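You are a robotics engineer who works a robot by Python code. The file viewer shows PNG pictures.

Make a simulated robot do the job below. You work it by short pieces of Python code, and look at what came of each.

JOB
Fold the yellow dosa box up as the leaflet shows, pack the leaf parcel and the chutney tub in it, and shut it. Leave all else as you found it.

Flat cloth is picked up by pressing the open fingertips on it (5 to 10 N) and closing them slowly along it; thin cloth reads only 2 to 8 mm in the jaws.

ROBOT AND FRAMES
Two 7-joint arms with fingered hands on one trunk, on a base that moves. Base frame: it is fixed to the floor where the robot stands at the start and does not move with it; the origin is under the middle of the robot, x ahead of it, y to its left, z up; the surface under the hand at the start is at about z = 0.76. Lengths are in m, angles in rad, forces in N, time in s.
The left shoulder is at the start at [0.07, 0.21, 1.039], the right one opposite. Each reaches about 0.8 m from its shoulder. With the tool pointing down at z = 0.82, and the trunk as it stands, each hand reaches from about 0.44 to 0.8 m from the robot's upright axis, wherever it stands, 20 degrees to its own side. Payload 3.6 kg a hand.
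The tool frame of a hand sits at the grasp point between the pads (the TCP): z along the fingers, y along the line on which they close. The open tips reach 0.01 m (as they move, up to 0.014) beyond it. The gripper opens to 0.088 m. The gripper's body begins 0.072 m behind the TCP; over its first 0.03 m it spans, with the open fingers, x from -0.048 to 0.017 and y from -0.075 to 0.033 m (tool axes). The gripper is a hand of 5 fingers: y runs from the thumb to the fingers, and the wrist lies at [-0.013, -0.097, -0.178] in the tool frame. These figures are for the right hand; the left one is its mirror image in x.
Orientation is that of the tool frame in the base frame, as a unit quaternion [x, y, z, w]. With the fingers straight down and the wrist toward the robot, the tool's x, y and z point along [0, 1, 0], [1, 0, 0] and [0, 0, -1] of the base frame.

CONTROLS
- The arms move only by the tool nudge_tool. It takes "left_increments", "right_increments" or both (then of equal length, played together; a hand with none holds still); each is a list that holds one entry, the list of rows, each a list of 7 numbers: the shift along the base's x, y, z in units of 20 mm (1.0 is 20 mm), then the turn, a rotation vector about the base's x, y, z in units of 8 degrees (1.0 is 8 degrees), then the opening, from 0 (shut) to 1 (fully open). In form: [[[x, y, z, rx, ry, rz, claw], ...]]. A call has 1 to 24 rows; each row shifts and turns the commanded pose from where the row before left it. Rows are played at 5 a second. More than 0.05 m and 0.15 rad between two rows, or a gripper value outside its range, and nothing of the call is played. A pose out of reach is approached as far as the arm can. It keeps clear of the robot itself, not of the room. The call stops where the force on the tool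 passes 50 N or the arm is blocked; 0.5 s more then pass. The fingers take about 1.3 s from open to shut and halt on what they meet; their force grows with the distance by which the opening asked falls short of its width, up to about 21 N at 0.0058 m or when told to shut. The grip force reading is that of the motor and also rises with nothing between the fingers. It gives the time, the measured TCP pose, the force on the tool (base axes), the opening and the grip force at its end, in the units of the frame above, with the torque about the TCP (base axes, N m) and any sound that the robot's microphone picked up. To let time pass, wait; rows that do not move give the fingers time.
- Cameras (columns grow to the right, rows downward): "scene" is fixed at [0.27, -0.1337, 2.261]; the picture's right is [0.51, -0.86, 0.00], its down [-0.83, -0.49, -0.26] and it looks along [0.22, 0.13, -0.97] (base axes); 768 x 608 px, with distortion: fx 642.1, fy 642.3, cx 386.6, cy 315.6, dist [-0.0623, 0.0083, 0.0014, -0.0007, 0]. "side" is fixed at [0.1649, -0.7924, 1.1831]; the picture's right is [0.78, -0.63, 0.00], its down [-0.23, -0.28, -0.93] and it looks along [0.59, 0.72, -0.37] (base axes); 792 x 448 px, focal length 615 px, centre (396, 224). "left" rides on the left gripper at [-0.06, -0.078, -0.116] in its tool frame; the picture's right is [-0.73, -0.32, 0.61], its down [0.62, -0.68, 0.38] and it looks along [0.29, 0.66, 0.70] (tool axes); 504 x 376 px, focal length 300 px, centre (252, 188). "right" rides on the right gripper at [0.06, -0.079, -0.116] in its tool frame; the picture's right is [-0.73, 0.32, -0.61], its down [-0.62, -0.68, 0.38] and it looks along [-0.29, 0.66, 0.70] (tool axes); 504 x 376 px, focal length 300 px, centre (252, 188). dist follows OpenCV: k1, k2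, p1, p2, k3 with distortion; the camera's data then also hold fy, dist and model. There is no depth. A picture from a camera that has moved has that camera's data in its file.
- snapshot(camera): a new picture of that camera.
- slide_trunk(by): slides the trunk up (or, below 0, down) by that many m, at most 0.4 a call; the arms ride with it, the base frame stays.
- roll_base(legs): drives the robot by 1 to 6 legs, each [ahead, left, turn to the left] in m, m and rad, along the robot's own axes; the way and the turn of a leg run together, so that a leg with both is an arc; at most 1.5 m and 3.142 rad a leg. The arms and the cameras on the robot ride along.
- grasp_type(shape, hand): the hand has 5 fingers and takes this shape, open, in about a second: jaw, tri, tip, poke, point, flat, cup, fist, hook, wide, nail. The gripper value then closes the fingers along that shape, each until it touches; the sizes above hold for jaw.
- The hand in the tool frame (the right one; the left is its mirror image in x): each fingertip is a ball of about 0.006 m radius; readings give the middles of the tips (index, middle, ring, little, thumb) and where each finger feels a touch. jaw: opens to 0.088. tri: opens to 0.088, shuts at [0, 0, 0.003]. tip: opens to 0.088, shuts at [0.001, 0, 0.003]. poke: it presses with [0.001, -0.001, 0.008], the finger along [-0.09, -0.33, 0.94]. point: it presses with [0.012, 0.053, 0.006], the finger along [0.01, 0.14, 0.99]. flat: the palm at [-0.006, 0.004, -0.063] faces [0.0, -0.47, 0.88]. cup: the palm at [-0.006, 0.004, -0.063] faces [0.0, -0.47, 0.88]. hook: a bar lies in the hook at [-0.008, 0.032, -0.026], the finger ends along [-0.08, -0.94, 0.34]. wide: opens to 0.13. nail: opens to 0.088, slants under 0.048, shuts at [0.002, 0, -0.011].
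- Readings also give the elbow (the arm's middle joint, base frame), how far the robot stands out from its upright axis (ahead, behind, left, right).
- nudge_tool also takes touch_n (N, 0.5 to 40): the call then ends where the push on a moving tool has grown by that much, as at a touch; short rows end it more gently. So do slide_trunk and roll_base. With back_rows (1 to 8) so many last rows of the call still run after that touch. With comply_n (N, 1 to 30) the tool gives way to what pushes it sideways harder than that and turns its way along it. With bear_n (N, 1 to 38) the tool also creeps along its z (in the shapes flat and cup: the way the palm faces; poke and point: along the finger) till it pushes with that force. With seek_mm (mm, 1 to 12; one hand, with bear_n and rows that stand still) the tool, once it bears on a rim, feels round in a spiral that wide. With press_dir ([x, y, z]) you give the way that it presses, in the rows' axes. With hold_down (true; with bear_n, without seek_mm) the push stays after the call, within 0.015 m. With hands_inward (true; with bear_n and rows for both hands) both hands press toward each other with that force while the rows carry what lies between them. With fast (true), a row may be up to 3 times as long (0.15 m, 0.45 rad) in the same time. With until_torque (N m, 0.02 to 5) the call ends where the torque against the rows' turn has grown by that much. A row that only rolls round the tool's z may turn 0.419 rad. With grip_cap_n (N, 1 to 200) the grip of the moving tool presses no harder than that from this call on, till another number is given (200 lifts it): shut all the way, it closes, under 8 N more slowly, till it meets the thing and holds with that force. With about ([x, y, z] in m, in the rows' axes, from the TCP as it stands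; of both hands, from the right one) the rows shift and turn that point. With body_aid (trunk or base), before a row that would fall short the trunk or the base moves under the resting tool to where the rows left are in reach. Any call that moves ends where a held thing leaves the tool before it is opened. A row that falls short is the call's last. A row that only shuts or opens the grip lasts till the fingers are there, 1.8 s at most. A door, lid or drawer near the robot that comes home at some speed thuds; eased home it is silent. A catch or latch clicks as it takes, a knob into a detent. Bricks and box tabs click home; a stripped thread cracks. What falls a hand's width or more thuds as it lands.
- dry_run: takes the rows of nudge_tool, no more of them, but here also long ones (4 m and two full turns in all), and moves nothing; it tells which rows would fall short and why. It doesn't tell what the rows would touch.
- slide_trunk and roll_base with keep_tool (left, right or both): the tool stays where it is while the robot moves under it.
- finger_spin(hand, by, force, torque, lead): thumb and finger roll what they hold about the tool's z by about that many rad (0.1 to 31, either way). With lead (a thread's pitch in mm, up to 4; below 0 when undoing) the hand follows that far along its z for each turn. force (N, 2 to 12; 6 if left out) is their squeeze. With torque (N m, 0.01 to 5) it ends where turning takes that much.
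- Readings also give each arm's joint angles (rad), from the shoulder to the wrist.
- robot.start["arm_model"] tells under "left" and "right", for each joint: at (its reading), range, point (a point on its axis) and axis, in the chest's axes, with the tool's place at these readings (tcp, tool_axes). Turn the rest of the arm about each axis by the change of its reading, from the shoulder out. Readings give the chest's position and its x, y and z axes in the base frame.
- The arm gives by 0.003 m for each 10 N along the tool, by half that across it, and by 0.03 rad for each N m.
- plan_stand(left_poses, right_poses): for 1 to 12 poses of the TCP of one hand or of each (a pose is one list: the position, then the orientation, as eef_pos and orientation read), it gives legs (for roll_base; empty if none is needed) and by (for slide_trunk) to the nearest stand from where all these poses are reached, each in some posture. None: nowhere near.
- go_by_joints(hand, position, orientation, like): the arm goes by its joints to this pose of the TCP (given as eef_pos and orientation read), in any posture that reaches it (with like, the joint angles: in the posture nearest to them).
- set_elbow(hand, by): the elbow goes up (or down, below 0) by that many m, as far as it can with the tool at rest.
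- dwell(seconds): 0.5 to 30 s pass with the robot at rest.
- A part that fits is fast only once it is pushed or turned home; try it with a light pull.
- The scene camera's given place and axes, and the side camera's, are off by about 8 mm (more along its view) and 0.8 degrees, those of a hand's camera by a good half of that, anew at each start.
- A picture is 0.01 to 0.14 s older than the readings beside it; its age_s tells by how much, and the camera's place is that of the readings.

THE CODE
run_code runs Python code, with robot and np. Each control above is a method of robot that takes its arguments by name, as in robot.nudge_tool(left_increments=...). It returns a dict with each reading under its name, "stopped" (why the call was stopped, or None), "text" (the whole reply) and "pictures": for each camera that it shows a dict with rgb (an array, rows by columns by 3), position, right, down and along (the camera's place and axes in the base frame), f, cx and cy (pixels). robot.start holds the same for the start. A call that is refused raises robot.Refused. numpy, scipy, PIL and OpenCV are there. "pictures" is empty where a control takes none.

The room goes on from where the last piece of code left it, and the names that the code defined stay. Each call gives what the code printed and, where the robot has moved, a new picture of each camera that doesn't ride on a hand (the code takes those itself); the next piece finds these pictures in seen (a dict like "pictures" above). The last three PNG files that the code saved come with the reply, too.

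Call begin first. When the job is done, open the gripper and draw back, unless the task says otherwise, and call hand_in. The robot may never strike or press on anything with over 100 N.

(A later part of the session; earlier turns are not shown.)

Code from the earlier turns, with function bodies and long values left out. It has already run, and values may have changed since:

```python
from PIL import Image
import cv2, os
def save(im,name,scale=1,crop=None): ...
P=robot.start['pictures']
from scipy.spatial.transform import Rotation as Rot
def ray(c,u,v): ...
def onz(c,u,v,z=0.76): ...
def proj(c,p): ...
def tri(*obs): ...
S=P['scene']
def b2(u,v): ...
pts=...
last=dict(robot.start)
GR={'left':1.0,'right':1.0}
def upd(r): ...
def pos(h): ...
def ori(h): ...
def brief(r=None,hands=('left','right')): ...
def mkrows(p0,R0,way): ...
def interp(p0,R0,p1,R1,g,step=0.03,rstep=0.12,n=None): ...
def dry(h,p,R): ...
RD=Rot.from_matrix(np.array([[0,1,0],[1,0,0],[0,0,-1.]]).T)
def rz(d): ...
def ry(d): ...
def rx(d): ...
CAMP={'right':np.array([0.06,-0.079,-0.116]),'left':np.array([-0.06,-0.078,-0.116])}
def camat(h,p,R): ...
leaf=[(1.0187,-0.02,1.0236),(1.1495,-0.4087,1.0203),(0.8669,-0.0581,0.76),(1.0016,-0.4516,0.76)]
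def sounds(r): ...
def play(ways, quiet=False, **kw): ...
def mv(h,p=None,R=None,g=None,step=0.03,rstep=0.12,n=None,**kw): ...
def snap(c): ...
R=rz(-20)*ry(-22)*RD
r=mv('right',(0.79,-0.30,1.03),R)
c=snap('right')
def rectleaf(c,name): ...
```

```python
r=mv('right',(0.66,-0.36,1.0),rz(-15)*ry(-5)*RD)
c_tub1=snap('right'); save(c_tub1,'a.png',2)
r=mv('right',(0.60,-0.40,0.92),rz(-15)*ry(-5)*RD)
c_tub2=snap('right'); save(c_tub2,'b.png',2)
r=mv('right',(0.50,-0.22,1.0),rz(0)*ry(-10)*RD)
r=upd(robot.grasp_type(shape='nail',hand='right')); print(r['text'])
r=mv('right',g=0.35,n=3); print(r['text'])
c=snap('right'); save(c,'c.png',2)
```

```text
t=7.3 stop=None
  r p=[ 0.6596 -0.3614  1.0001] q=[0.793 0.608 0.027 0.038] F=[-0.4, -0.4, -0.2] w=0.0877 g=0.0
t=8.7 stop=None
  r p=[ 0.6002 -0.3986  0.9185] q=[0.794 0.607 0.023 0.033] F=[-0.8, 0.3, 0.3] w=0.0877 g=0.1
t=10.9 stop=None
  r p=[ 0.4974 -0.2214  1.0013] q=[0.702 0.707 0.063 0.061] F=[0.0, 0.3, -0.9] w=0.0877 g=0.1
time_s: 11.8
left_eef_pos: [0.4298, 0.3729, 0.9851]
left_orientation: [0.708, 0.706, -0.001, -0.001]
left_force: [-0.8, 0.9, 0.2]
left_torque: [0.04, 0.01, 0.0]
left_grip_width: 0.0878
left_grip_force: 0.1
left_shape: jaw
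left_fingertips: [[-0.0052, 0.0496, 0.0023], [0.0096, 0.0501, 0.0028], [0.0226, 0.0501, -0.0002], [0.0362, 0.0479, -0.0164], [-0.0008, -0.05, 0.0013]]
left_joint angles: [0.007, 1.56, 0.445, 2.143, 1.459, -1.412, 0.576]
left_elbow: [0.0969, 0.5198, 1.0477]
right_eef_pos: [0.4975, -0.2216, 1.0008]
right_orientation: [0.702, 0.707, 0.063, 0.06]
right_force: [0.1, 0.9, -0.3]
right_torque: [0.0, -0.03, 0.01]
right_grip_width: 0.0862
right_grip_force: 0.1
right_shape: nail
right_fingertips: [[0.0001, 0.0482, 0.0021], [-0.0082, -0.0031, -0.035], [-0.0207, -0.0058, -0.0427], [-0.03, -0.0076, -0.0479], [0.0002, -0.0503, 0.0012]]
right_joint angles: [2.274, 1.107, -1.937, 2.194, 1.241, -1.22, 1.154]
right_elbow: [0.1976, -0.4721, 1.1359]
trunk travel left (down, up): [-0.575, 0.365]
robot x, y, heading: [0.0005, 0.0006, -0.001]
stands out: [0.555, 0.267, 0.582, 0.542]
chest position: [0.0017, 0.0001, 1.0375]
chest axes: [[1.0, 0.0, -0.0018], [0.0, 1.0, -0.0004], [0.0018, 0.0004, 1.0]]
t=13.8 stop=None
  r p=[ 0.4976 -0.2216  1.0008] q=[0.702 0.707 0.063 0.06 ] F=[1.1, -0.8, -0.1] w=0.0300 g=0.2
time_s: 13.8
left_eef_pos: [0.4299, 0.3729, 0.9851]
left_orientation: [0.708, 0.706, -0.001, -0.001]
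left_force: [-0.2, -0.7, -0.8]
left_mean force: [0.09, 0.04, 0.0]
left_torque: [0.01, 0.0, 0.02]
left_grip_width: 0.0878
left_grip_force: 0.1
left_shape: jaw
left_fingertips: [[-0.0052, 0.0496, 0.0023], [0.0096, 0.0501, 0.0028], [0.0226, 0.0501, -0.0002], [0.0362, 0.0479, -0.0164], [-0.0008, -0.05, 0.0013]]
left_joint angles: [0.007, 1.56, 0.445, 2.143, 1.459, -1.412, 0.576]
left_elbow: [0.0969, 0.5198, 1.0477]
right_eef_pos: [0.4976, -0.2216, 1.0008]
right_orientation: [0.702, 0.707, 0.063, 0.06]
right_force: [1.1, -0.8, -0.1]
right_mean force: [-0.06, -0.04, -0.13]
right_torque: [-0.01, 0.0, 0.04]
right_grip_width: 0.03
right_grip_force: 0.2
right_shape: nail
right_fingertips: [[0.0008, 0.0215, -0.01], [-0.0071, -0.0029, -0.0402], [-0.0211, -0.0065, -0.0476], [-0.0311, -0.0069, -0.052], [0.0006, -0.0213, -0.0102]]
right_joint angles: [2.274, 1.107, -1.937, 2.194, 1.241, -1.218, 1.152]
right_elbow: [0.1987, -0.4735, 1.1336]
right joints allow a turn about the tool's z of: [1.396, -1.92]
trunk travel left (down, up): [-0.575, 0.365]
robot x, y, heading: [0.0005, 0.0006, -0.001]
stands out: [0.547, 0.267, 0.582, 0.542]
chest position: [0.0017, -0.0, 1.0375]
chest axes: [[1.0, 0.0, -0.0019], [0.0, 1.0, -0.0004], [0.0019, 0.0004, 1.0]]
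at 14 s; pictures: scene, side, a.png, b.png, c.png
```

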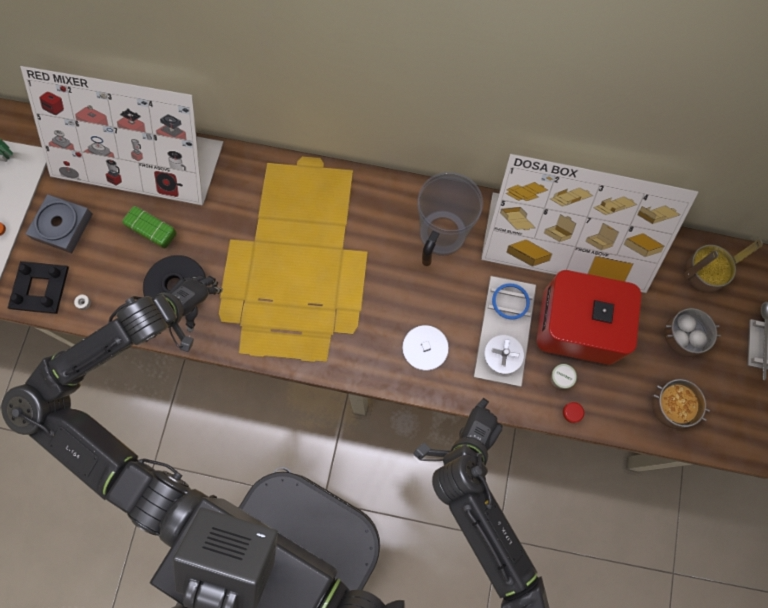

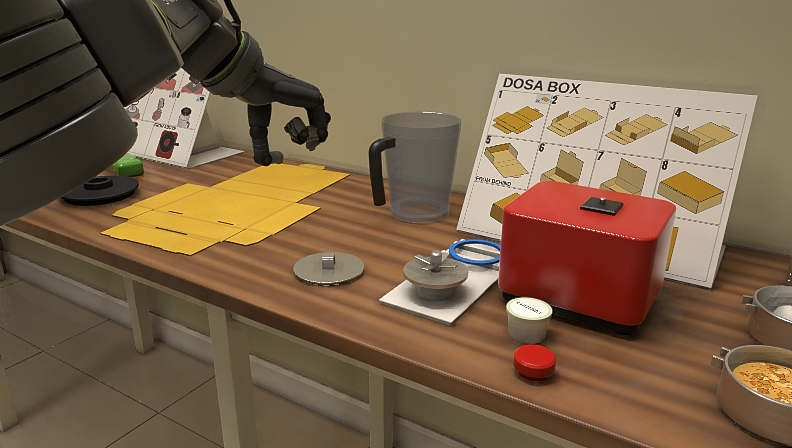

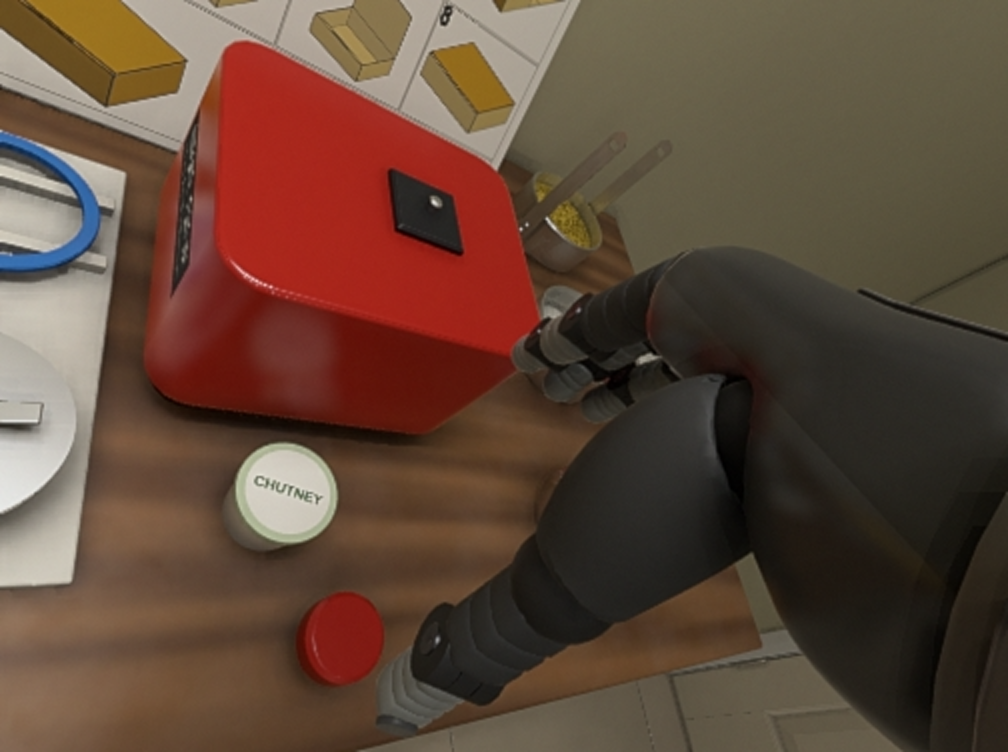

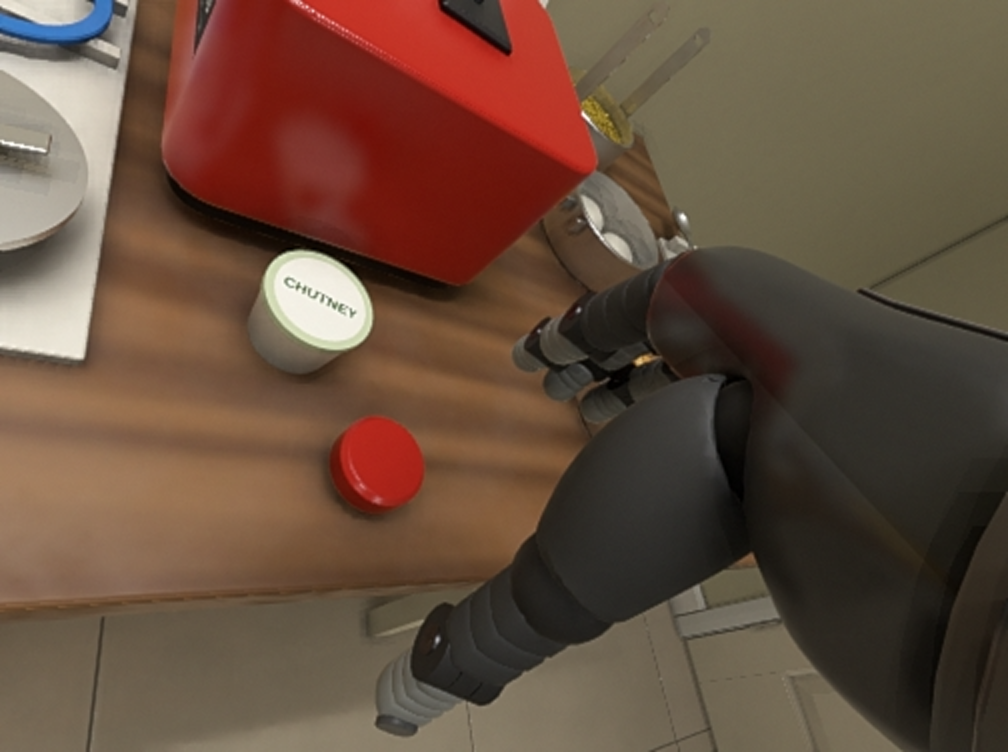

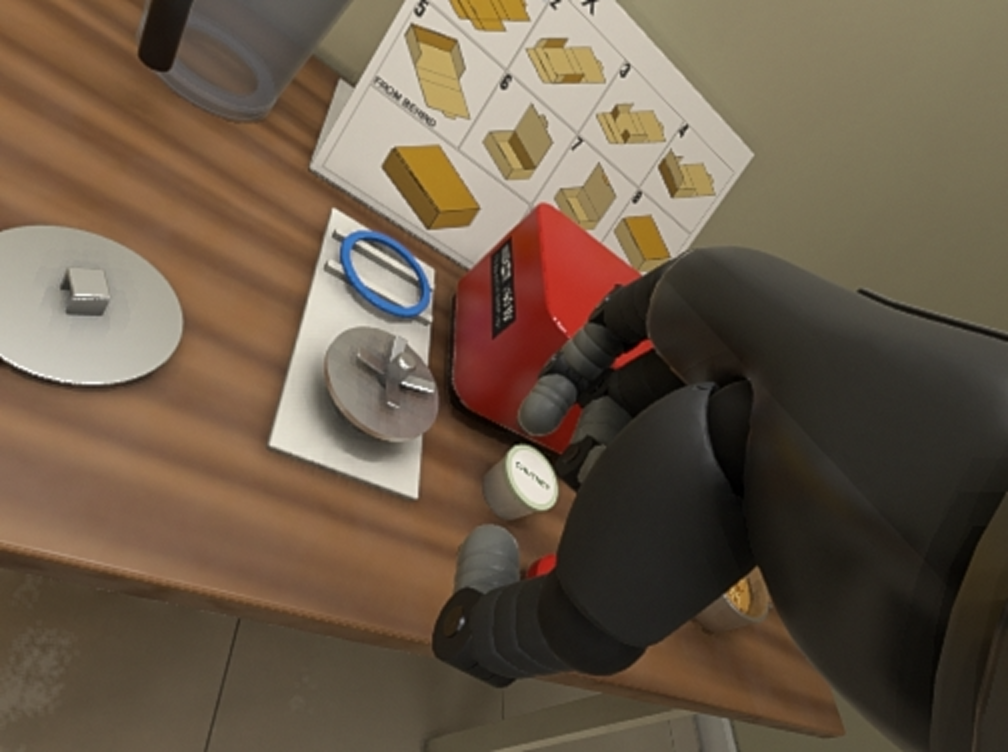

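```python
save(seen['side'],'a.png',7,(200,50,360,180))
print(tri((c_tub1,287/2,492/2),(c_tub2,318/2,300/2),(c,533/2,478/2)))
L0=P['left']
lp=dict(lidR=(489,128),lidhR=(592,140),bR=(647,148),sRb=(687,84),sRf=(886,87),fR=(840,166),eRi=(945,175),w1R=(955,181),sl2a=(773,257),sl2b=(803,210),sl1a=(675,420),sl1b=(703,373),s3a=(821,411),s3b=(892,295),fL=(654,470),sLb=(467,441),sLf=(604,549),bL=(504,376),w2L=(878,585),w1L=(745,524),eLi=(731,519),eL=(692,589))
for k,(u,v) in lp.items(): print(k,onz(L0,(u+.5)/2-.5,(v+.5)/2-.5,0.762), onz(S,*b2(*pts[k]),0.762) if k in pts else '')
print(proj(S,(0.3,0,0.3)),onz(S,358,415,0.0),onz(S,358,395,0.7),onz(S,630,462,0),onz(S,283,470,0.3))
```

```text
(array([ 0.7346, -0.3701,  0.794 ]), [array([0.7, 0.2]), array([-0.7,  0.6]), array([ 0. , -0.5])])
lidR [0.9659 0.346  0.762 ] [0.9094 0.3488 0.762 ]
lidhR [0.8207 0.2803 0.762 ] [0.7686 0.2831 0.762 ]
bR [0.7608 0.2548 0.762 ] [0.7119 0.2561 0.762 ]
sRb [0.786  0.1988 0.762 ] [0.7368 0.1998 0.762 ]
sRf [0.646  0.1351 0.762 ] [0.5975 0.1347 0.762 ]
fR [0.6203 0.1876 0.762 ] [0.5709 0.1881 0.762 ]
eRi [0.5684 0.1622 0.762 ] 
w1R [0.5614 0.1623 0.762 ] [0.5132 0.1607 0.762 ]
sl2a [0.5977 0.2529 0.762 ] [0.5465 0.2539 0.762 ]
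sl2b [0.6118 0.2206 0.762 ] [0.5622 0.2213 0.762 ]
sl1a [0.5464 0.362  0.762 ] [0.4941 0.3648 0.762 ]
sl1b [0.5613 0.3308 0.762 ] [0.5101 0.3328 0.762 ]
s3a [0.4976 0.2948 0.762 ] [0.4447 0.2955 0.762 ]
s3b [0.5284 0.2272 0.762 ] [0.4775 0.2269 0.762 ]
fL [0.5272 0.3904 0.762 ] [0.476  0.3917 0.762 ]
sLb [0.6439 0.5081 0.762 ] [0.5889 0.5132 0.762 ]
sLf [0.5038 0.4436 0.762 ] [0.45   0.4468 0.762 ]
bL [0.6718 0.4545 0.762 ] [0.6166 0.4582 0.762 ]
w2L [0.4132 0.3288 0.762 ] [0.3599 0.33   0.762 ]
w1L [0.4696 0.3633 0.762 ] [0.4171 0.3651 0.762 ]
eLi [0.476 0.368 0.762] 
eL [0.456  0.4075 0.762 ] [0.4011 0.4116 0.762 ]
[353.2892 456.3944] [0.4345 0.0805 0.    ] [0.4251 0.0395 0.7   ] [ 0.7753 -0.8179  0.    ] [0.1584 0.1594 0.3   ]
at 14 s; pictures: a.png
```

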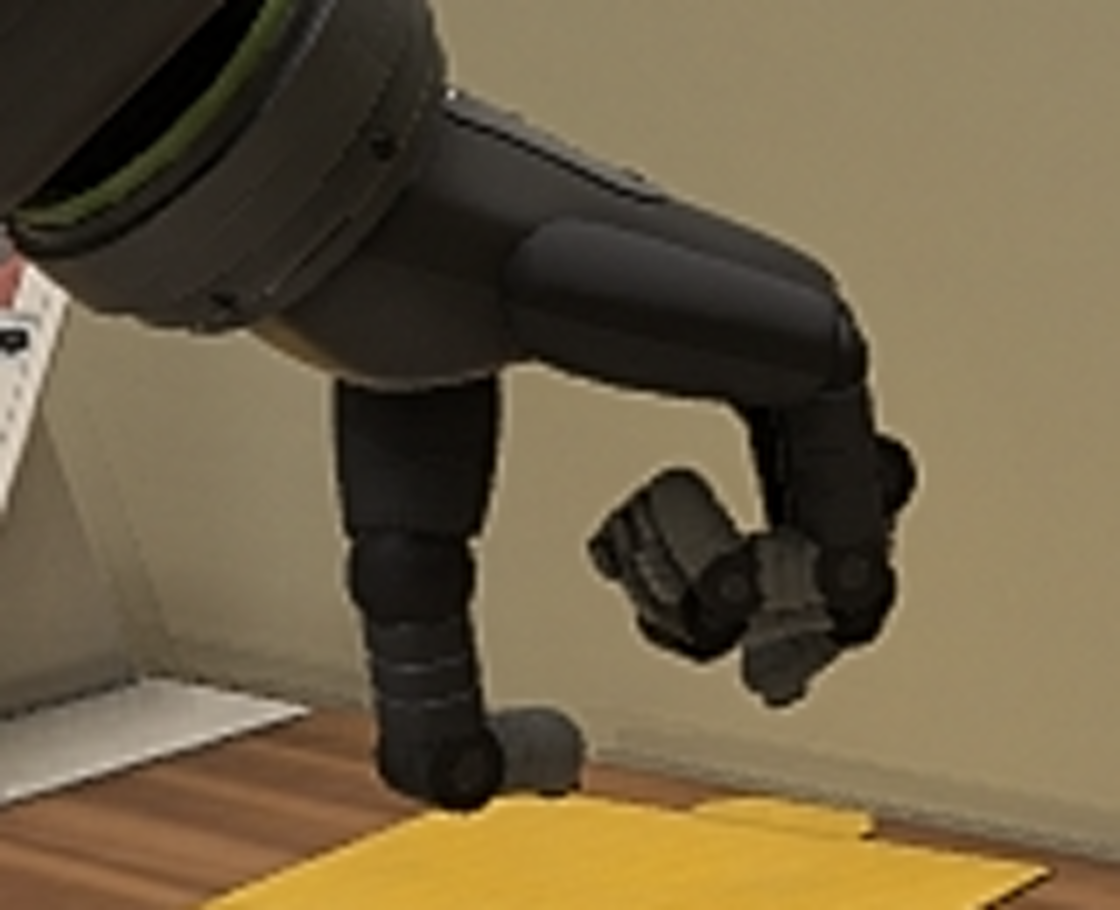

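```python
r=upd(robot.roll_base(legs=[[0.10,0.07,0],[0,0,0.433]])); print(r['text'])
cl=snap('left'); cr=snap('right'); save(cl,'a.png',2); save(cr,'b.png',2)
```

```text
time_s: 16.5
left_eef_pos: [0.3355, 0.5871, 0.9841]
left_orientation: [0.541, 0.841, -0.001, 0.0]
left_force: [0.0, 0.3, 0.6]
left_torque: [-0.03, -0.01, 0.01]
left_grip_width: 0.0878
left_grip_force: 0.0
left_shape: jaw
left_fingertips: [[-0.0052, 0.0496, 0.0023], [0.0096, 0.0501, 0.0028], [0.0226, 0.0501, -0.0002], [0.0362, 0.0479, -0.0164], [-0.0008, -0.05, 0.0013]]
left_joint angles: [0.007, 1.56, 0.445, 2.143, 1.459, -1.412, 0.576]
left_elbow: [-0.0272, 0.5807, 1.0493]
right_eef_pos: [0.6457, 0.0748, 1.0011]
right_orientation: [0.537, 0.84, 0.073, 0.045]
right_force: [0.4, -0.1, 0.0]
right_torque: [-0.02, 0.01, 0.01]
right_grip_width: 0.0307
right_grip_force: 0.0
right_shape: nail
right_fingertips: [[0.0004, 0.0207, -0.0117], [-0.0071, -0.0029, -0.0402], [-0.0211, -0.0065, -0.0476], [-0.0311, -0.0069, -0.052], [0.0006, -0.0213, -0.0102]]
right_joint angles: [2.274, 1.107, -1.937, 2.194, 1.241, -1.22, 1.152]
right_elbow: [0.4776, -0.2801, 1.1328]
trunk travel left (down, up): [-0.574, 0.366]
robot x, y, heading: [0.099, 0.0661, 0.43]
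stands out: [0.547, 0.267, 0.582, 0.542]
chest position: [0.1019, 0.07, 1.0388]
chest axes: [[0.9097, 0.4152, -0.0019], [-0.4152, 0.9097, -0.0002], [0.0017, 0.001, 1.0]]
at 16 s; pictures: scene, side, a.png, b.png
```

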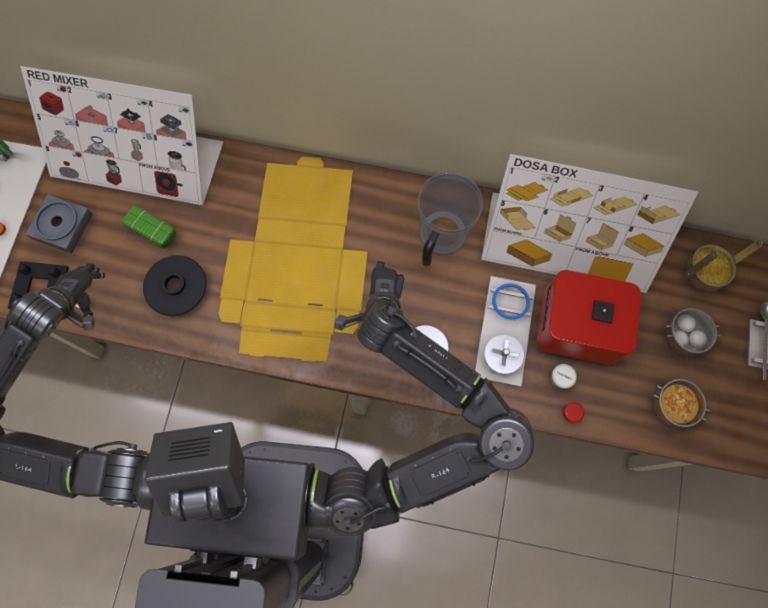

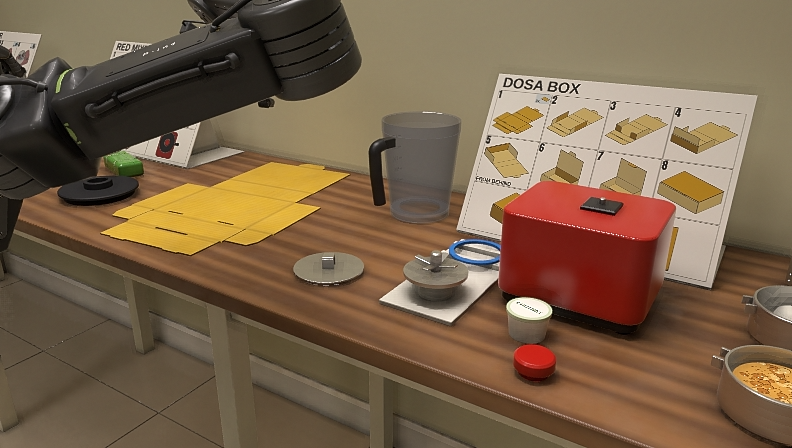

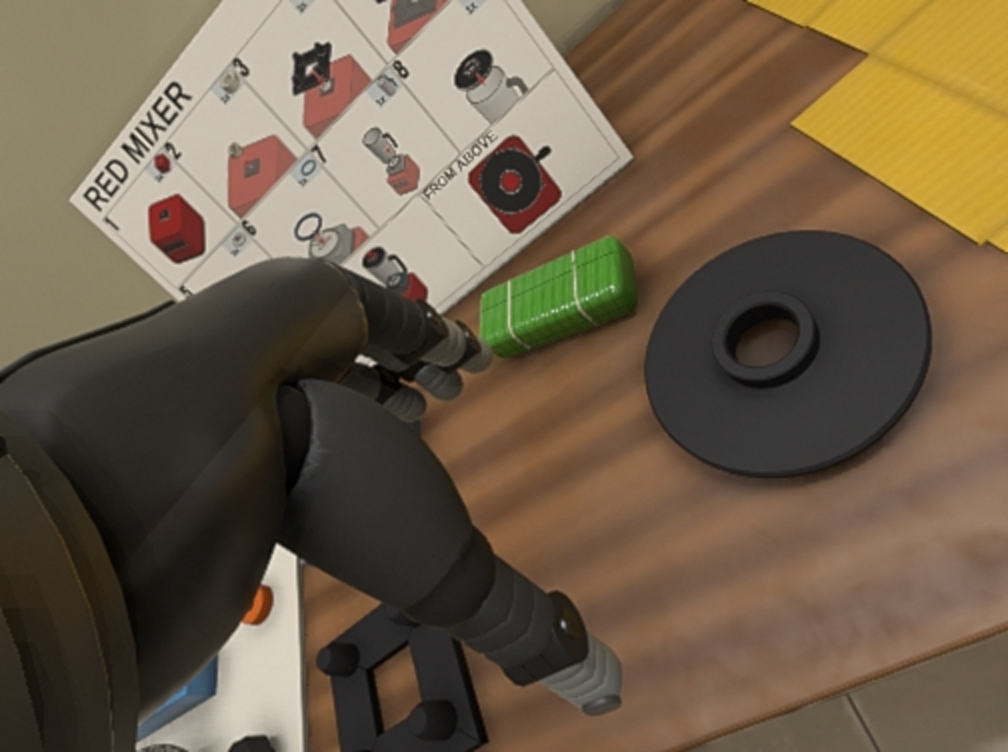

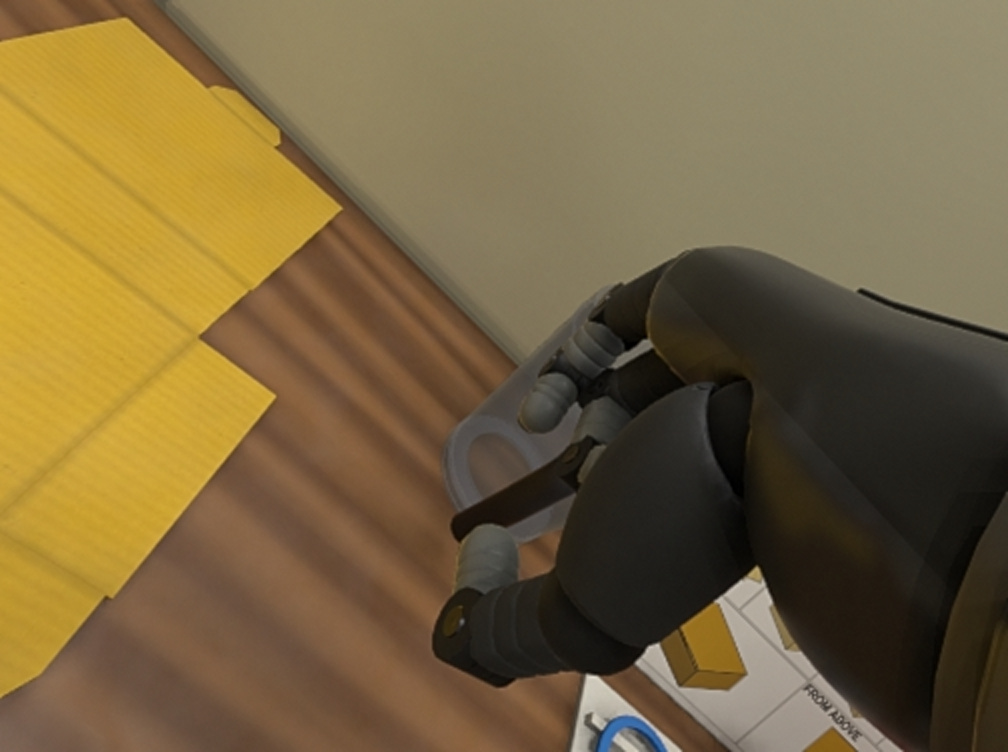

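```python
O=np.array([0.645,0.322,0.76]); YAW=24.8
def W(u,v,z): return O+rz(YAW).apply([u,v,z])
def toW(p): return rz(-YAW).apply(np.array(p)-O)
def WR(yaw=0,pitch=0,roll=0): return rz(YAW+yaw)*rx(roll)*ry(-pitch)*RD   # pitch>0: fingers lean forward
def relR(R): return rz(-YAW)*R
def brief(r=None,hands=('left','right')):
    r=r or last
    s='t=%.1f stop=%s'%(r['time_s'],r.get('stopped'))
    for h in hands:
        R=relR(Rot.from_quat(r[h+'_orientation']))*RD.inv(); e=R.as_euler('ZXY',degrees=True)
        F=r.get(h+'_mean force',None) or r[h+'_force']
        s+='\n  %s W=%s ypr=(%.1f,%.1f,%.1f) F%s=%s w=%.4f g=%.1f'%(h[0],toW(r[h+'_eef_pos']),e[0],-e[2],e[1],'m' if h+'_mean force' in r else '',np.round(rz(-YAW).apply(F),2),r[h+'_grip_width'],r[h+'_grip_force'])
        for k in r:
            if k.startswith(h) and ('touch' in k or 'feel' in k): s+=' %s=%s'%(k,r[k])
    print(s)
views=[('left',L0,dict(robot.start)),('left',cl,dict(last)),('right',cr,dict(last))]
def view(h):
    c=snap(h); views.append((h,c,dict(last))); return c
print(toW(pos('left')),toW(pos('right')))
ims=[]
for p,R in [(W(-0.10,-0.13,0.22),WR(20,0)),(W(-0.08,-0.10,0.14),WR(45,-5)),(W(-0.02,-0.14,0.16),WR(70,0))]:
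    r=mv('right',p,R); ims.append(view('right')['rgb'])
mv('right',W(-0.05,-0.27,0.22),WR(20,5))
ims.append(view('right')['rgb'])
Image.fromarray(np.vstack([np.hstack(ims[:2]),np.hstack(ims[2:])])).save('a.png')
ims=[]
for p,R in [(W(-0.10,0.13,0.22),WR(-20,0)),(W(-0.08,0.10,0.14),WR(-45,-5)),(W(-0.02,0.14,0.16),WR(-70,0))]:
    r=mv('left',p,R); ims.append(view('left')['rgb'])
mv('left',W(-0.07,0.25,0.20),WR(-20,5))
ims.append(view('left')['rgb'])
Image.fromarray(np.vstack([np.hstack(ims[:2]),np.hstack(ims[2:])])).save('b.png')
```

```text
[-0.1698  0.3705  0.2241] [-0.1031 -0.2247  0.2411]
t=17.9 stop=None
  r W=[-0.1002 -0.1295  0.2199] ypr=(20.0,0.1,-0.1) F=[ 1.13 -0.41 -0.2 ] w=0.0307 g=0.2
t=19.3 stop=None
  r W=[-0.08   -0.0978  0.1398] ypr=(45.0,-5.0,0.4) F=[ 0.29  0.86 -0.5 ] w=0.0307 g=0.1
t=20.5 stop=None
  r W=[-0.0214 -0.1424  0.1607] ypr=(70.0,0.3,-0.1) F=[-0.93  1.09 -0.9 ] w=0.0307 g=0.1
t=22.7 stop=None
  r W=[-0.0497 -0.2706  0.2195] ypr=(19.8,4.7,0.1) F=[ 0.94  0.12 -0.1 ] w=0.0307 g=0.1
t=25.1 stop=None
  l W=[-0.1026  0.1282  0.219 ] ypr=(-19.9,-0.1,0.2) F=[-0.08 -0.18  0.1 ] w=0.0878 g=0.0
t=27.2 stop=None
  l W=[-0.0792  0.0995  0.1417] ypr=(-45.1,-5.1,-0.5) F=[0.4  0.15 0.6 ] w=0.0878 g=0.2
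t=28.7 stop=None
  l W=[-0.0206  0.1407  0.1612] ypr=(-70.1,0.2,0.2) F=[ 0.29  0.64 -0.4 ] w=0.0878 g=0.1
t=30.8 stop=None
  l W=[-0.0694  0.2513  0.2002] ypr=(-19.8,5.1,-0.3) F=[-0.06  0.36  1.1 ] w=0.0878 g=0.0
at 31 s; pictures: scene, side, a.png, b.png
```

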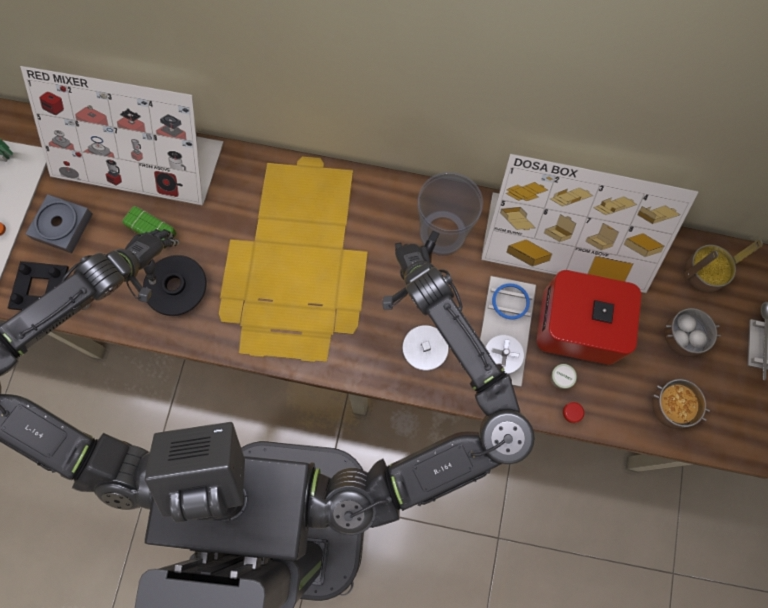

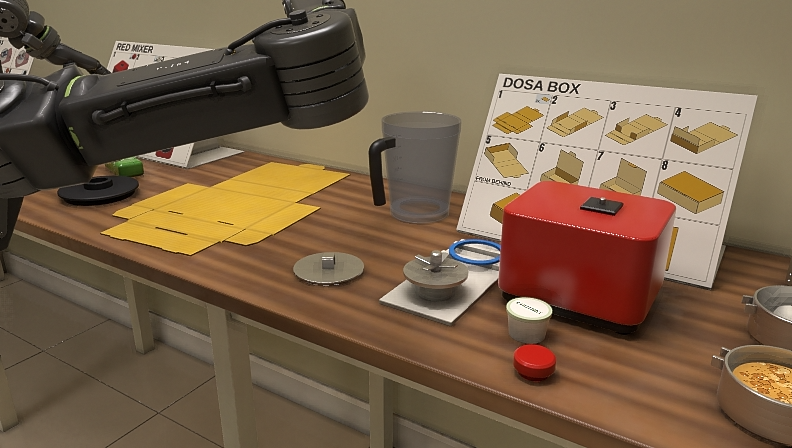

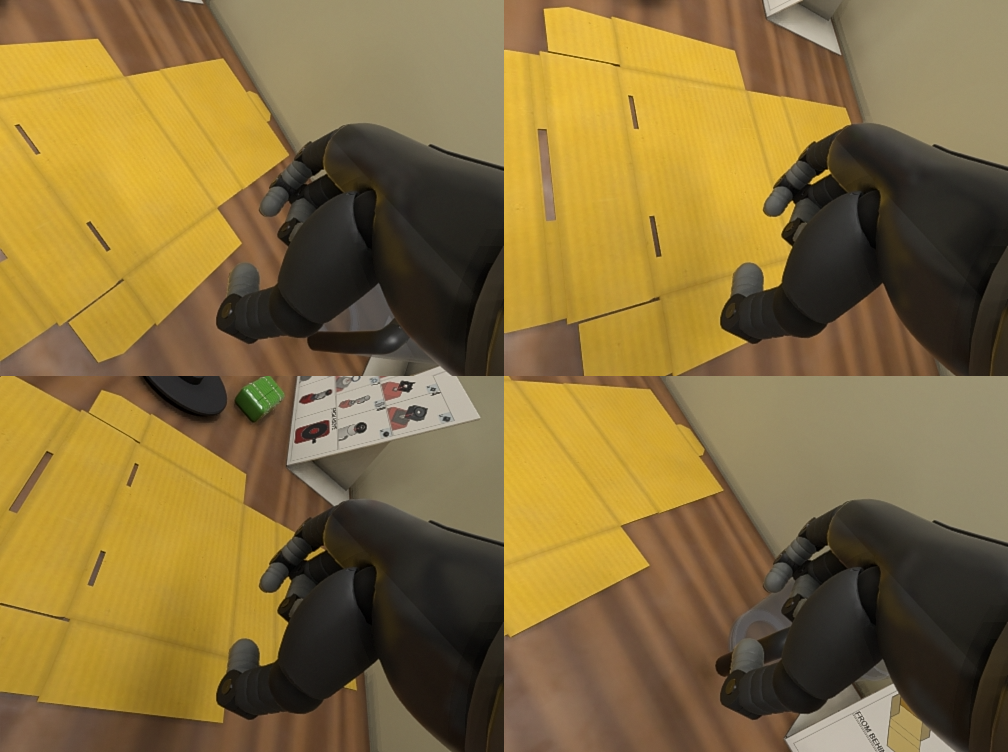

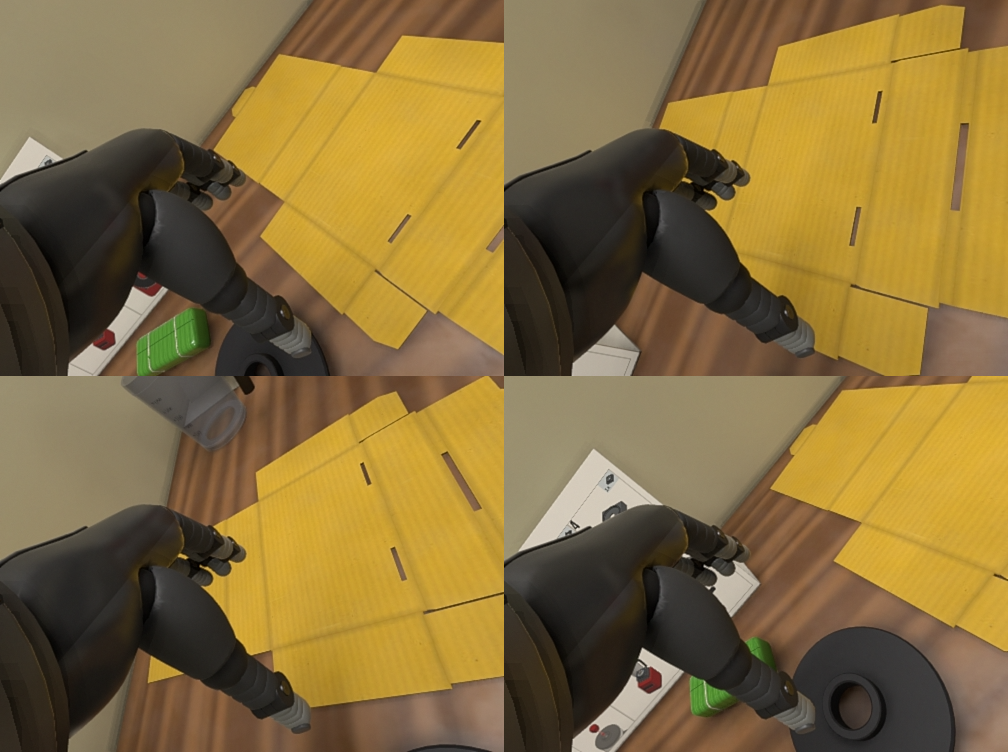

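```python
from scipy.optimize import least_squares
from scipy.ndimage import map_coordinates, gaussian_filter
def corr(c,e):
    M=np.array([c['right'],c['down'],c['along']]).T
    U,_,Vt=np.linalg.svd(M);M=U@Vt
    M2=M@Rot.from_rotvec(e[3:6]).as_matrix(); d=dict(c)
    d['position']=np.array(c['position'])+M@e[:3]; d['right'],d['down'],d['along']=M2.T; return d
def projN(c,Pn):
    q=np.array(Pn)-c['position']; x,y,z=q@c['right'],q@c['down'],q@c['along']; x=x/z;y=y/z
    if 'dist' in c:
        k1,k2,p1,p2,k3=c['dist']; r=x*x+y*y; s=1+k1*r+k2*r*r+k3*r**3
        x,y=x*s+2*p1*x*y+p2*(r+2*x*x), y*s+p1*(r+2*y*y)+2*p2*x*y
    return np.stack([c['cx']+c['f']*x,c['cy']+c.get('fy',c['f'])*y],-1)
def yel(rgb):
    a=rgb.astype(float); return (a[...,0]+a[...,1])/2-a[...,2]
names=['x','y','yaw','z','vs','ub','vl','ul','vb','ve','ue','vi','ui','s0','s1','sa','sb','t0','t1','tv','vf']
x0=np.array([0,0,0,0.002,.177,.078,.112,.299,.111,.174,-.133,.106,-.208,-.073,-.068,.043,.079,-.150,-.143,.037,.112])
def edges(x):
    d=dict(zip(names,x));E=[]
    for s in(1,-1):
        E+=[((-.07,s*d['vs']),(.07,s*d['vs']),(0,s)),((d['ub'],s*.12),(d['ub'],s*.17),(1,0)),((.152,s*d['vl']),(.29,s*d['vl']),(0,s)),((.087,s*d['vb']),(.135,s*d['vb']),(0,s)),
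            ((d['ul'],s*.042),(d['ul'],s*.105),(1,0)),((-.085,s*d['ve']),(-.11,s*d['ve']),(0,s)),((d['ue'],s*.12),(d['ue'],s*.158),(-1,0)),((-.157,s*d['vi']),(-.2,s*d['vi']),(0,s)),((d['ui'],s*.003),(d['ui'],s*.036),(-1,0)),((d['ui'],s*.087),(d['ui'],s*.1),(-1,0))]
    return E
def slotedges(x):
    d=dict(zip(names,x));E=[]
    for s in(1,-1):
        E+=[((d['s0'],s*.048),(d['s0'],s*.074),(1,0)),((d['s1'],s*.048),(d['s1'],s*.074),(-1,0)),((d['t0'],s*.003),(d['t0'],s*.032),(1,0)),((d['t1'],s*.003),(d['t1'],s*.032),(-1,0)),
            ((-.0706,s*d['sa']),(-.0704,s*d['sa']),(0,s)),((-.0706,s*d['sb']),(-.0704,s*d['sb']),(0,-s)),((-.147,s*d['tv']),(-.146,s*d['tv']),(0,-s))]
    return E
def samples(x,slots):
    E=edges(x)+(slotedges(x) if slots else []);Pn=[];Nn=[]
    for a,b,n in E:
        for t in np.linspace(0,1,6): Pn.append(np.array(a)*(1-t)+np.array(b)*t);Nn.append(n)
    Pn=np.array(Pn);Nn=np.array(Nn,float)
    R=rz(YAW+np.degrees(x[2]))
    return W(x[0],x[1],x[3])+R.apply(np.c_[Pn,np.zeros(len(Pn))]),R.apply(np.c_[Nn,np.zeros(len(Pn))])
allv=[(h,c) for h,c,_ in views]+[('scene',seen['scene']),('side',seen['side'])]
CI={'left':0,'right':1,'scene':2,'side':3}
X=np.r_[x0,np.zeros(24),np.zeros(6*len(allv))]
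n0=len(x0)
def camv(X,i):
    h,c=allv[i]; return corr(c,X[n0+6*CI[h]:n0+6*CI[h]+6]+X[n0+24+6*i:n0+30+6*i]*(h in('left','right')))
# rough init of scene, side
def initfix(i,obs):
    h,c=allv[i]
    f=lambda e:np.r_[np.concatenate([proj(corr(c,e),p)-uv for p,uv in obs]),e[:3]/.008,e[3:]/.014]
    s=least_squares(f,np.zeros(6));X[n0+6*CI[h]:n0+6*CI[h]+6]=s.x;print(s.x,np.abs(s.fun).max())
K={'lidL':(.299,.112),'lidR':(.299,-.112),'sLb':(.078,.177),'sRb':(.078,-.177),'w2L':(-.208,.106),'w2R':(-.208,-.106)}
initfix(len(allv)-2,[(W(*K[k],.002),np.array(b2(*pts[k]))) for k in K])
sp={'lidL':(765,89),'lidR':(1080,136),'sLb':(432,172),'sRb':(963,269),'w2L':(80,373),'w2R':(443,460)}
initfix(len(allv)-1,[(W(*K[k],.002),np.array([80+(sp[k][0]+.5)/4-.5,140+(sp[k][1]+.5)/4-.5])) for k in K])
Y=[gaussian_filter(yel(c['rgb']),0.6) for h,c in allv]
for it,(rad,slots) in enumerate([(9,False),(5,False),(3,False),(2.5,True),(2,True)]):
    Pn,Nn=samples(X[:n0],slots);obs=[]
    for i in range(len(allv)):
        c=camv(X,i);uv=projN(c,Pn);T=np.cross([0,0,1],Nn);tt=projN(c,Pn+T*.002)-uv;nn=np.c_[tt[:,1],-tt[:,0]];nn/=np.linalg.norm(nn,axis=1)[:,None]
        sg=np.sign(np.sum(nn*(projN(c,Pn+Nn*.002)-uv),1));nn*=sg[:,None];Hh,Ww=Y[i].shape;ts=np.arange(-rad,rad+.01,.25);o=[]
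        for j in range(len(Pn)):
            if not(rad+2<uv[j,0]<Ww-rad-2 and rad+2<uv[j,1]<Hh-rad-2):continue
            if j>=120 and allv[i][0] in('scene','side'):continue
            q=uv[j]+ts[:,None]*nn[j];pr=map_coordinates(Y[i],[q[:,1],q[:,0]],order=1);g=-np.gradient(pr);k=g.argmax()
            if k in(0,len(ts)-1) or pr[:k].max()<95 or pr[:k].max()-pr[k:].min()<45:continue
            if j<120 and c['rgb'][int(q[-1,1]),int(q[-1,0]),0]<70 and allv[i][0]!='side':continue
            wv=np.clip(g-g[k]*.5,0,None);t=(wv*ts).sum()/wv.sum();o.append((j,*(uv[j]+t*nn[j]),*nn[j]))
        obs.append(np.array(o).reshape(-1,5))
    def f(X):
        Pn,_=samples(X[:n0],slots);res=[]
        for i,o in enumerate(obs):
            if len(o): res.append(np.sum((projN(camv(X,i),Pn[o[:,0].astype(int)])-o[:,1:3])*o[:,3:5],1)/0.6)
        e=X[n0:n0+24].reshape(4,6);sg=np.array([[.004]*3+[.008]*3]*2+[[.01]*3+[.02]*3]*2)
        return np.concatenate(res+[(e/sg).ravel(),(X[n0+24:].reshape(-1,6)/([.0005]*3+[.001]*3)).ravel(),(X[4:n0]-x0[4:])/.01])
    s=least_squares(f,X,loss='soft_l1',x_scale=0.001,max_nfev=12);X=s.x
    print(it,[len(o) for o in obs],np.sqrt(np.mean(s.fun**2)))
print({k:round(v,4) for k,v in zip(names,X)});print(X[n0:n0+24].reshape(4,6));print(X[n0+24:].reshape(-1,6)*1000)
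```

```text
[ 0.0037 -0.0091  0.0051  0.0195  0.0149  0.0083] 1.3943090827536329
[ 0.0113 -0.0042  0.0095 -0.0024 -0.0013 -0.0019] 1.4072725766484826
0 [91, 17, 43, 67, 33, 37, 34, 71, 39, 41, 44, 118, 118] 0.7684662730920425
1 [91, 19, 46, 73, 47, 48, 41, 72, 53, 56, 53, 120, 115] 0.28864393199247923
2 [93, 20, 46, 73, 47, 48, 46, 73, 57, 59, 54, 120, 115] 0.2955587963555631
3 [171, 21, 46, 121, 130, 132, 47, 124, 135, 144, 54, 118, 115] 0.2710869696969294
4 [169, 21, 46, 121, 131, 131, 48, 129, 140, 144, 54, 111, 115] 0.24158895747604167
{'x': np.float64(-0.0067), 'y': np.float64(-0.0047), 'yaw': np.float64(-0.0045), 'z': np.float64(0.0006), 'vs': np.float64(0.1739), 'ub': np.float64(0.0795), 'vl': np.float64(0.113), 'ul': np.float64(0.3031), 'vb': np.float64(0.1115), 've': np.float64(0.1705), 'ue': np.float64(-0.1359), 'vi': np.float64(0.1079), 'ui': np.float64(-0.2095), 's0': np.float64(-0.0739), 's1': np.float64(-0.0694), 'sa': np.float64(0.0432), 'sb': np.float64(0.0797), 't0': np.float64(-0.1488), 't1': np.float64(-0.1429), 'tv': np.float64(0.0379), 'vf': np.float64(0.112)}
[[ 0.0009 -0.0015 -0.0092 -0.0017  0.0076  0.0031]
 [-0.0002  0.0021 -0.0019  0.0032  0.0062 -0.0007]
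 [ 0.0048 -0.0059 -0.0001  0.0171  0.0173  0.0106]
 [ 0.0034  0.0011  0.0008 -0.0016  0.0063 -0.0023]]
[[ 0.315   0.2917  0.1713 -0.1208 -0.0897 -0.314 ]
 [-0.2977  0.3748  0.1366  0.0992 -0.4049  0.4306]
 [-0.651   0.056   0.136  -1.0735 -0.3652 -0.2229]
 [-0.0066 -0.1706  0.4693  0.4291  0.4743  0.2884]
 [ 0.6277  0.2744 -0.0652 -0.5838  0.0278 -0.0873]
 [-0.0615 -0.0955 -0.1502  0.4098  0.0943 -0.4154]
 [ 0.0704 -0.0115 -0.3582  0.5913 -0.1318  0.4363]
 [-0.2828 -0.1808  0.055  -0.3148 -0.0445  0.1917]
 [-0.2383 -0.5707 -0.2656  0.1401 -0.0958  0.0129]
 [ 0.2086  0.0977  0.0482 -0.1108  0.3226  0.1413]
 [ 0.3233 -0.1273 -0.2441  0.2768  0.415  -0.4258]
 [ 0.      0.      0.      0.      0.      0.    ]
 [ 0.      0.      0.      0.      0.      0.    ]]
at 31 s; pictures: none, as the robot has not moved
```

```python
CE={h:X[n0+6*i:n0+6*i+6].copy() for h,i in CI.items()}
O=W(X[0],X[1],0); YAW=YAW+np.degrees(X[2]); print(O,YAW)
def snap(h):
    c=robot.snapshot(camera=h)['pictures'][h]; return corr(c,CE[h])
def rect(c,u0,u1,v0,v1,z=0.0006,ppm=2000):
    us=np.arange(u1,u0,-1/ppm);vs=np.arange(v1,v0,-1/ppm);U,V=np.meshgrid(us,vs,indexing='ij')
    Pn=O+rz(YAW).apply(np.c_[U.ravel(),V.ravel(),np.full(U.size,z)]);uv=projN(c,Pn).astype(np.float32)
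    return cv2.remap(c['rgb'],uv[:,0].reshape(U.shape),uv[:,1].reshape(U.shape),cv2.INTER_CUBIC)
ims=[rect(camv(X,i),-.23,.35,-.2,.2) for i in (0,3,8)]
Image.fromarray(np.hstack(ims[:2])).save('a.png')
# crease profiles
for i in (0,3,4,5,7,8,9):
    c=camv(X,i)
    im=rect(c,-.225,.34,.083,.103,ppm=4000)[...,:2].astype(float).mean((1,2)); im2=rect(c,-.225,.34,-.103,-.083,ppm=4000)[...,:2].astype(float).mean((1,2))
    from scipy.signal import find_peaks
    for q in (im,im2):
        pk,_=find_peaks(-gaussian_filter(q,2),prominence=3); print(i,np.round(.34-pk/4000,4))
    q=rect(c,-.06,-.0,-.16,.16,ppm=4000)[...,:2].astype(float).mean((0,2));pk,_=find_peaks(-gaussian_filter(q,2),prominence=4); print('  v',np.round(.16-pk/4000,4))
Image.fromarray(rect(camv(X,8),-.22,-.04,-.19,.19,ppm=3500)).save('b.png')
SC=corr(seen['scene'],CE['scene']);SD=corr(seen['side'],CE['side'])
for k,(u,v,z) in dict(parcel=(149,227,.79),tub=(564,376,.794),lidblack=(175,285,.77),lidblackR=(206,287,.77),disc=(425,347,.765),discL=(402,345,.765),jug=(445,232,.76),jughandle=(427,262,.91),edge1=(130,343,.76),edge2=(470,416,.76),back1=(220,139,.76),back2=(490,188,.76),leafc=(203,205,.76),leafd=(222,141,.76)).items(): print(k,toW(onz(SC,u,v,z)))
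```

```text
[0.6409 0.3149 0.76  ] 24.54433644856379
0 [ 0.309   0.2412  0.2122  0.1653  0.1465  0.081   0.0635  0.0558  0.048   0.0408  0.033   0.0253  0.0175  0.0103  0.0025 -0.0055 -0.0127 -0.0207 -0.028
 -0.0357 -0.0435 -0.051  -0.0592 -0.0667 -0.0805 -0.0922 -0.1    -0.1075 -0.1155 -0.1232 -0.131  -0.142  -0.1505 -0.1605 -0.1682 -0.1758 -0.183  -0.191
 -0.1985 -0.2062 -0.2105]
0 [ 0.32    0.1448  0.111   0.0803  0.0555  0.04    0.033   0.025   0.0098  0.002  -0.0055 -0.0132 -0.021  -0.0285 -0.036  -0.0437 -0.0512 -0.0592 -0.0667
 -0.0802 -0.0925 -0.1002 -0.1077 -0.1155 -0.123  -0.131  -0.1417 -0.1508 -0.1605 -0.168 ]
  v [ 0.1112 -0.111 ]
3 [ 0.3065  0.2945  0.2645  0.2338  0.2188  0.2033  0.1808  0.173   0.1655  0.158   0.1453  0.1343  0.1265  0.1188  0.1035  0.0958  0.081   0.0713  0.0635
  0.0555  0.048   0.0405  0.0328  0.025   0.0173  0.01    0.0023 -0.0055 -0.013  -0.0207 -0.028  -0.0357 -0.0437 -0.0512 -0.0592 -0.0667]
3 [ 0.3228  0.2952  0.2035  0.1655  0.1578  0.1453  0.1345  0.1268  0.119   0.1118  0.1038  0.0963  0.0808  0.0713  0.0635  0.0558  0.0483  0.04    0.0332
  0.025   0.0178  0.0095  0.0023 -0.0052 -0.0132 -0.021  -0.044  -0.051  -0.059  -0.0667 -0.0802 -0.0925 -0.1005 -0.1077 -0.1155 -0.123  -0.131  -0.1417
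 -0.1508 -0.1608]
  v [ 0.1112 -0.111 ]
4 [ 0.3073  0.295   0.2648  0.219   0.2038  0.1805  0.1733  0.1655  0.158   0.1453  0.1343  0.1265  0.1185  0.111   0.1035  0.0958  0.081   0.071   0.0633
  0.0555  0.048   0.0405  0.0328  0.0248  0.0173  0.01    0.002  -0.0057 -0.0132 -0.021  -0.0282 -0.036  -0.0435 -0.0512 -0.0595 -0.0672 -0.0805 -0.0928
 -0.1    -0.1075 -0.1152 -0.123  -0.131  -0.142  -0.1505 -0.1605]
4 [ 0.2342  0.1105  0.0865  0.0633  0.0555  0.048   0.0398  0.033   0.0248  0.0173  0.0095  0.002  -0.0055 -0.0362 -0.044  -0.0507 -0.0667 -0.0802 -0.0928
 -0.1007 -0.108  -0.1155 -0.1307 -0.1417 -0.1508 -0.1602 -0.168 ]
  v [ 0.1112 -0.111  -0.15  ]
5 [ 0.2808  0.2128  0.145   0.134   0.1263  0.1185  0.1108  0.1033  0.0955  0.0808  0.071   0.0633  0.0555  0.048   0.0403  0.0328  0.0248  0.0173  0.0098
  0.002  -0.0055 -0.0132 -0.021  -0.0285 -0.036  -0.0437 -0.0515 -0.0595 -0.0675 -0.0805 -0.0928 -0.1002 -0.1075 -0.1155 -0.1232 -0.1312 -0.142  -0.1505
 -0.1605 -0.1682 -0.176  -0.1832 -0.1912 -0.1987]
5 [ 0.3052  0.2882  0.1343  0.1265  0.1093  0.0478  0.04    0.0332  0.0175  0.0023 -0.021  -0.0362 -0.0437 -0.0507 -0.059  -0.0667 -0.0802 -0.0925 -0.1007
 -0.1077 -0.1157 -0.1232]
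  v [ 0.1112 -0.1112]
7 [ 0.3075  0.2948  0.219   0.1455  0.1343  0.1268  0.119   0.1113  0.1035  0.096   0.081   0.0713  0.0633  0.0558  0.048   0.0408  0.0328  0.0248  0.0173
  0.01    0.0023 -0.0055 -0.013  -0.0207 -0.0282 -0.036  -0.0437 -0.0512 -0.0592 -0.0672 -0.0805 -0.0925 -0.1    -0.1075 -0.1155 -0.1232 -0.1312 -0.142
 -0.1508 -0.1608 -0.1682 -0.176 ]
7 [ 0.3223  0.1655  0.1453  0.1343  0.1268  0.1188  0.1118  0.0805  0.0713  0.0635  0.0555  0.048   0.0403  0.0332  0.0253  0.0175  0.01    0.0023 -0.0052
 -0.0132 -0.021  -0.0282 -0.036  -0.044  -0.051  -0.0592 -0.0667 -0.0802]
  v [ 0.1112 -0.111 ]
8 [ 0.2242  0.0998  0.0633  0.0555  0.048   0.0403  0.033   0.0248  0.0175  0.01    0.0018 -0.013  -0.0207 -0.0282 -0.0357 -0.0592 -0.0805 -0.0928 -0.1
 -0.1075 -0.1155 -0.1232 -0.142  -0.1505 -0.161  -0.1682 -0.176 ]
8 [ 0.3208  0.145   0.1343  0.1265  0.1188  0.1115  0.1038  0.096   0.0805  0.0713  0.063   0.0555  0.048   0.0403  0.0332  0.025   0.0175  0.0098  0.002
 -0.0052 -0.0132 -0.021  -0.0285 -0.0362 -0.044  -0.051  -0.0592 -0.0667 -0.0802 -0.0928 -0.1005 -0.108  -0.1155 -0.131  -0.1417 -0.1508 -0.1602]
  v [ 0.1112 -0.111 ]
9 [ 0.3068  0.2955  0.2308  0.134   0.1113  0.1038  0.096   0.0813  0.0713  0.0635  0.0553  0.048   0.0405  0.0328  0.0248  0.0175  0.01    0.0023 -0.0055
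 -0.0127 -0.0207 -0.028  -0.036  -0.0435 -0.0512 -0.0592 -0.0805 -0.0928 -0.1005 -0.1075 -0.1155 -0.1232 -0.1312]
9 [ 0.2858  0.2133  0.174   0.1665  0.145   0.1263  0.1188  0.1035  0.0958  0.0805  0.071   0.063   0.0555  0.0483  0.04    0.033   0.0253  0.0175  0.0098
  0.0023 -0.0052 -0.0132 -0.021  -0.0282 -0.0362 -0.044  -0.051  -0.0595 -0.067  -0.0802 -0.0925 -0.1005 -0.108  -0.1155 -0.1312 -0.1415 -0.1508 -0.1605
 -0.168  -0.176  -0.1838 -0.1912 -0.199  -0.206 ]
  v [ 0.1112 -0.1107]
parcel [0.0807 0.3728 0.03  ]
tub [-0.1992 -0.666   0.034 ]
lidblack [-0.0579  0.2861  0.01  ]
lidblackR [-0.0558  0.2089  0.01  ]
disc [-0.1537 -0.3376  0.005 ]
discL [-0.154  -0.2823  0.005 ]
jug [ 0.1513 -0.366   0.    ]
jughandle [ 0.0073 -0.3196  0.15  ]
edge1 [-0.211   0.3717  0.    ]
edge2 [-0.3077 -0.4556  0.    ]
back1 [0.3618 0.248  0.    ]
back2 [ 0.2873 -0.4749  0.    ]
leafc [ 0.1664  0.2586 -0.    ]
leafd [0.3563 0.2416 0.    ]
at 31 s; pictures: a.png, b.png
```

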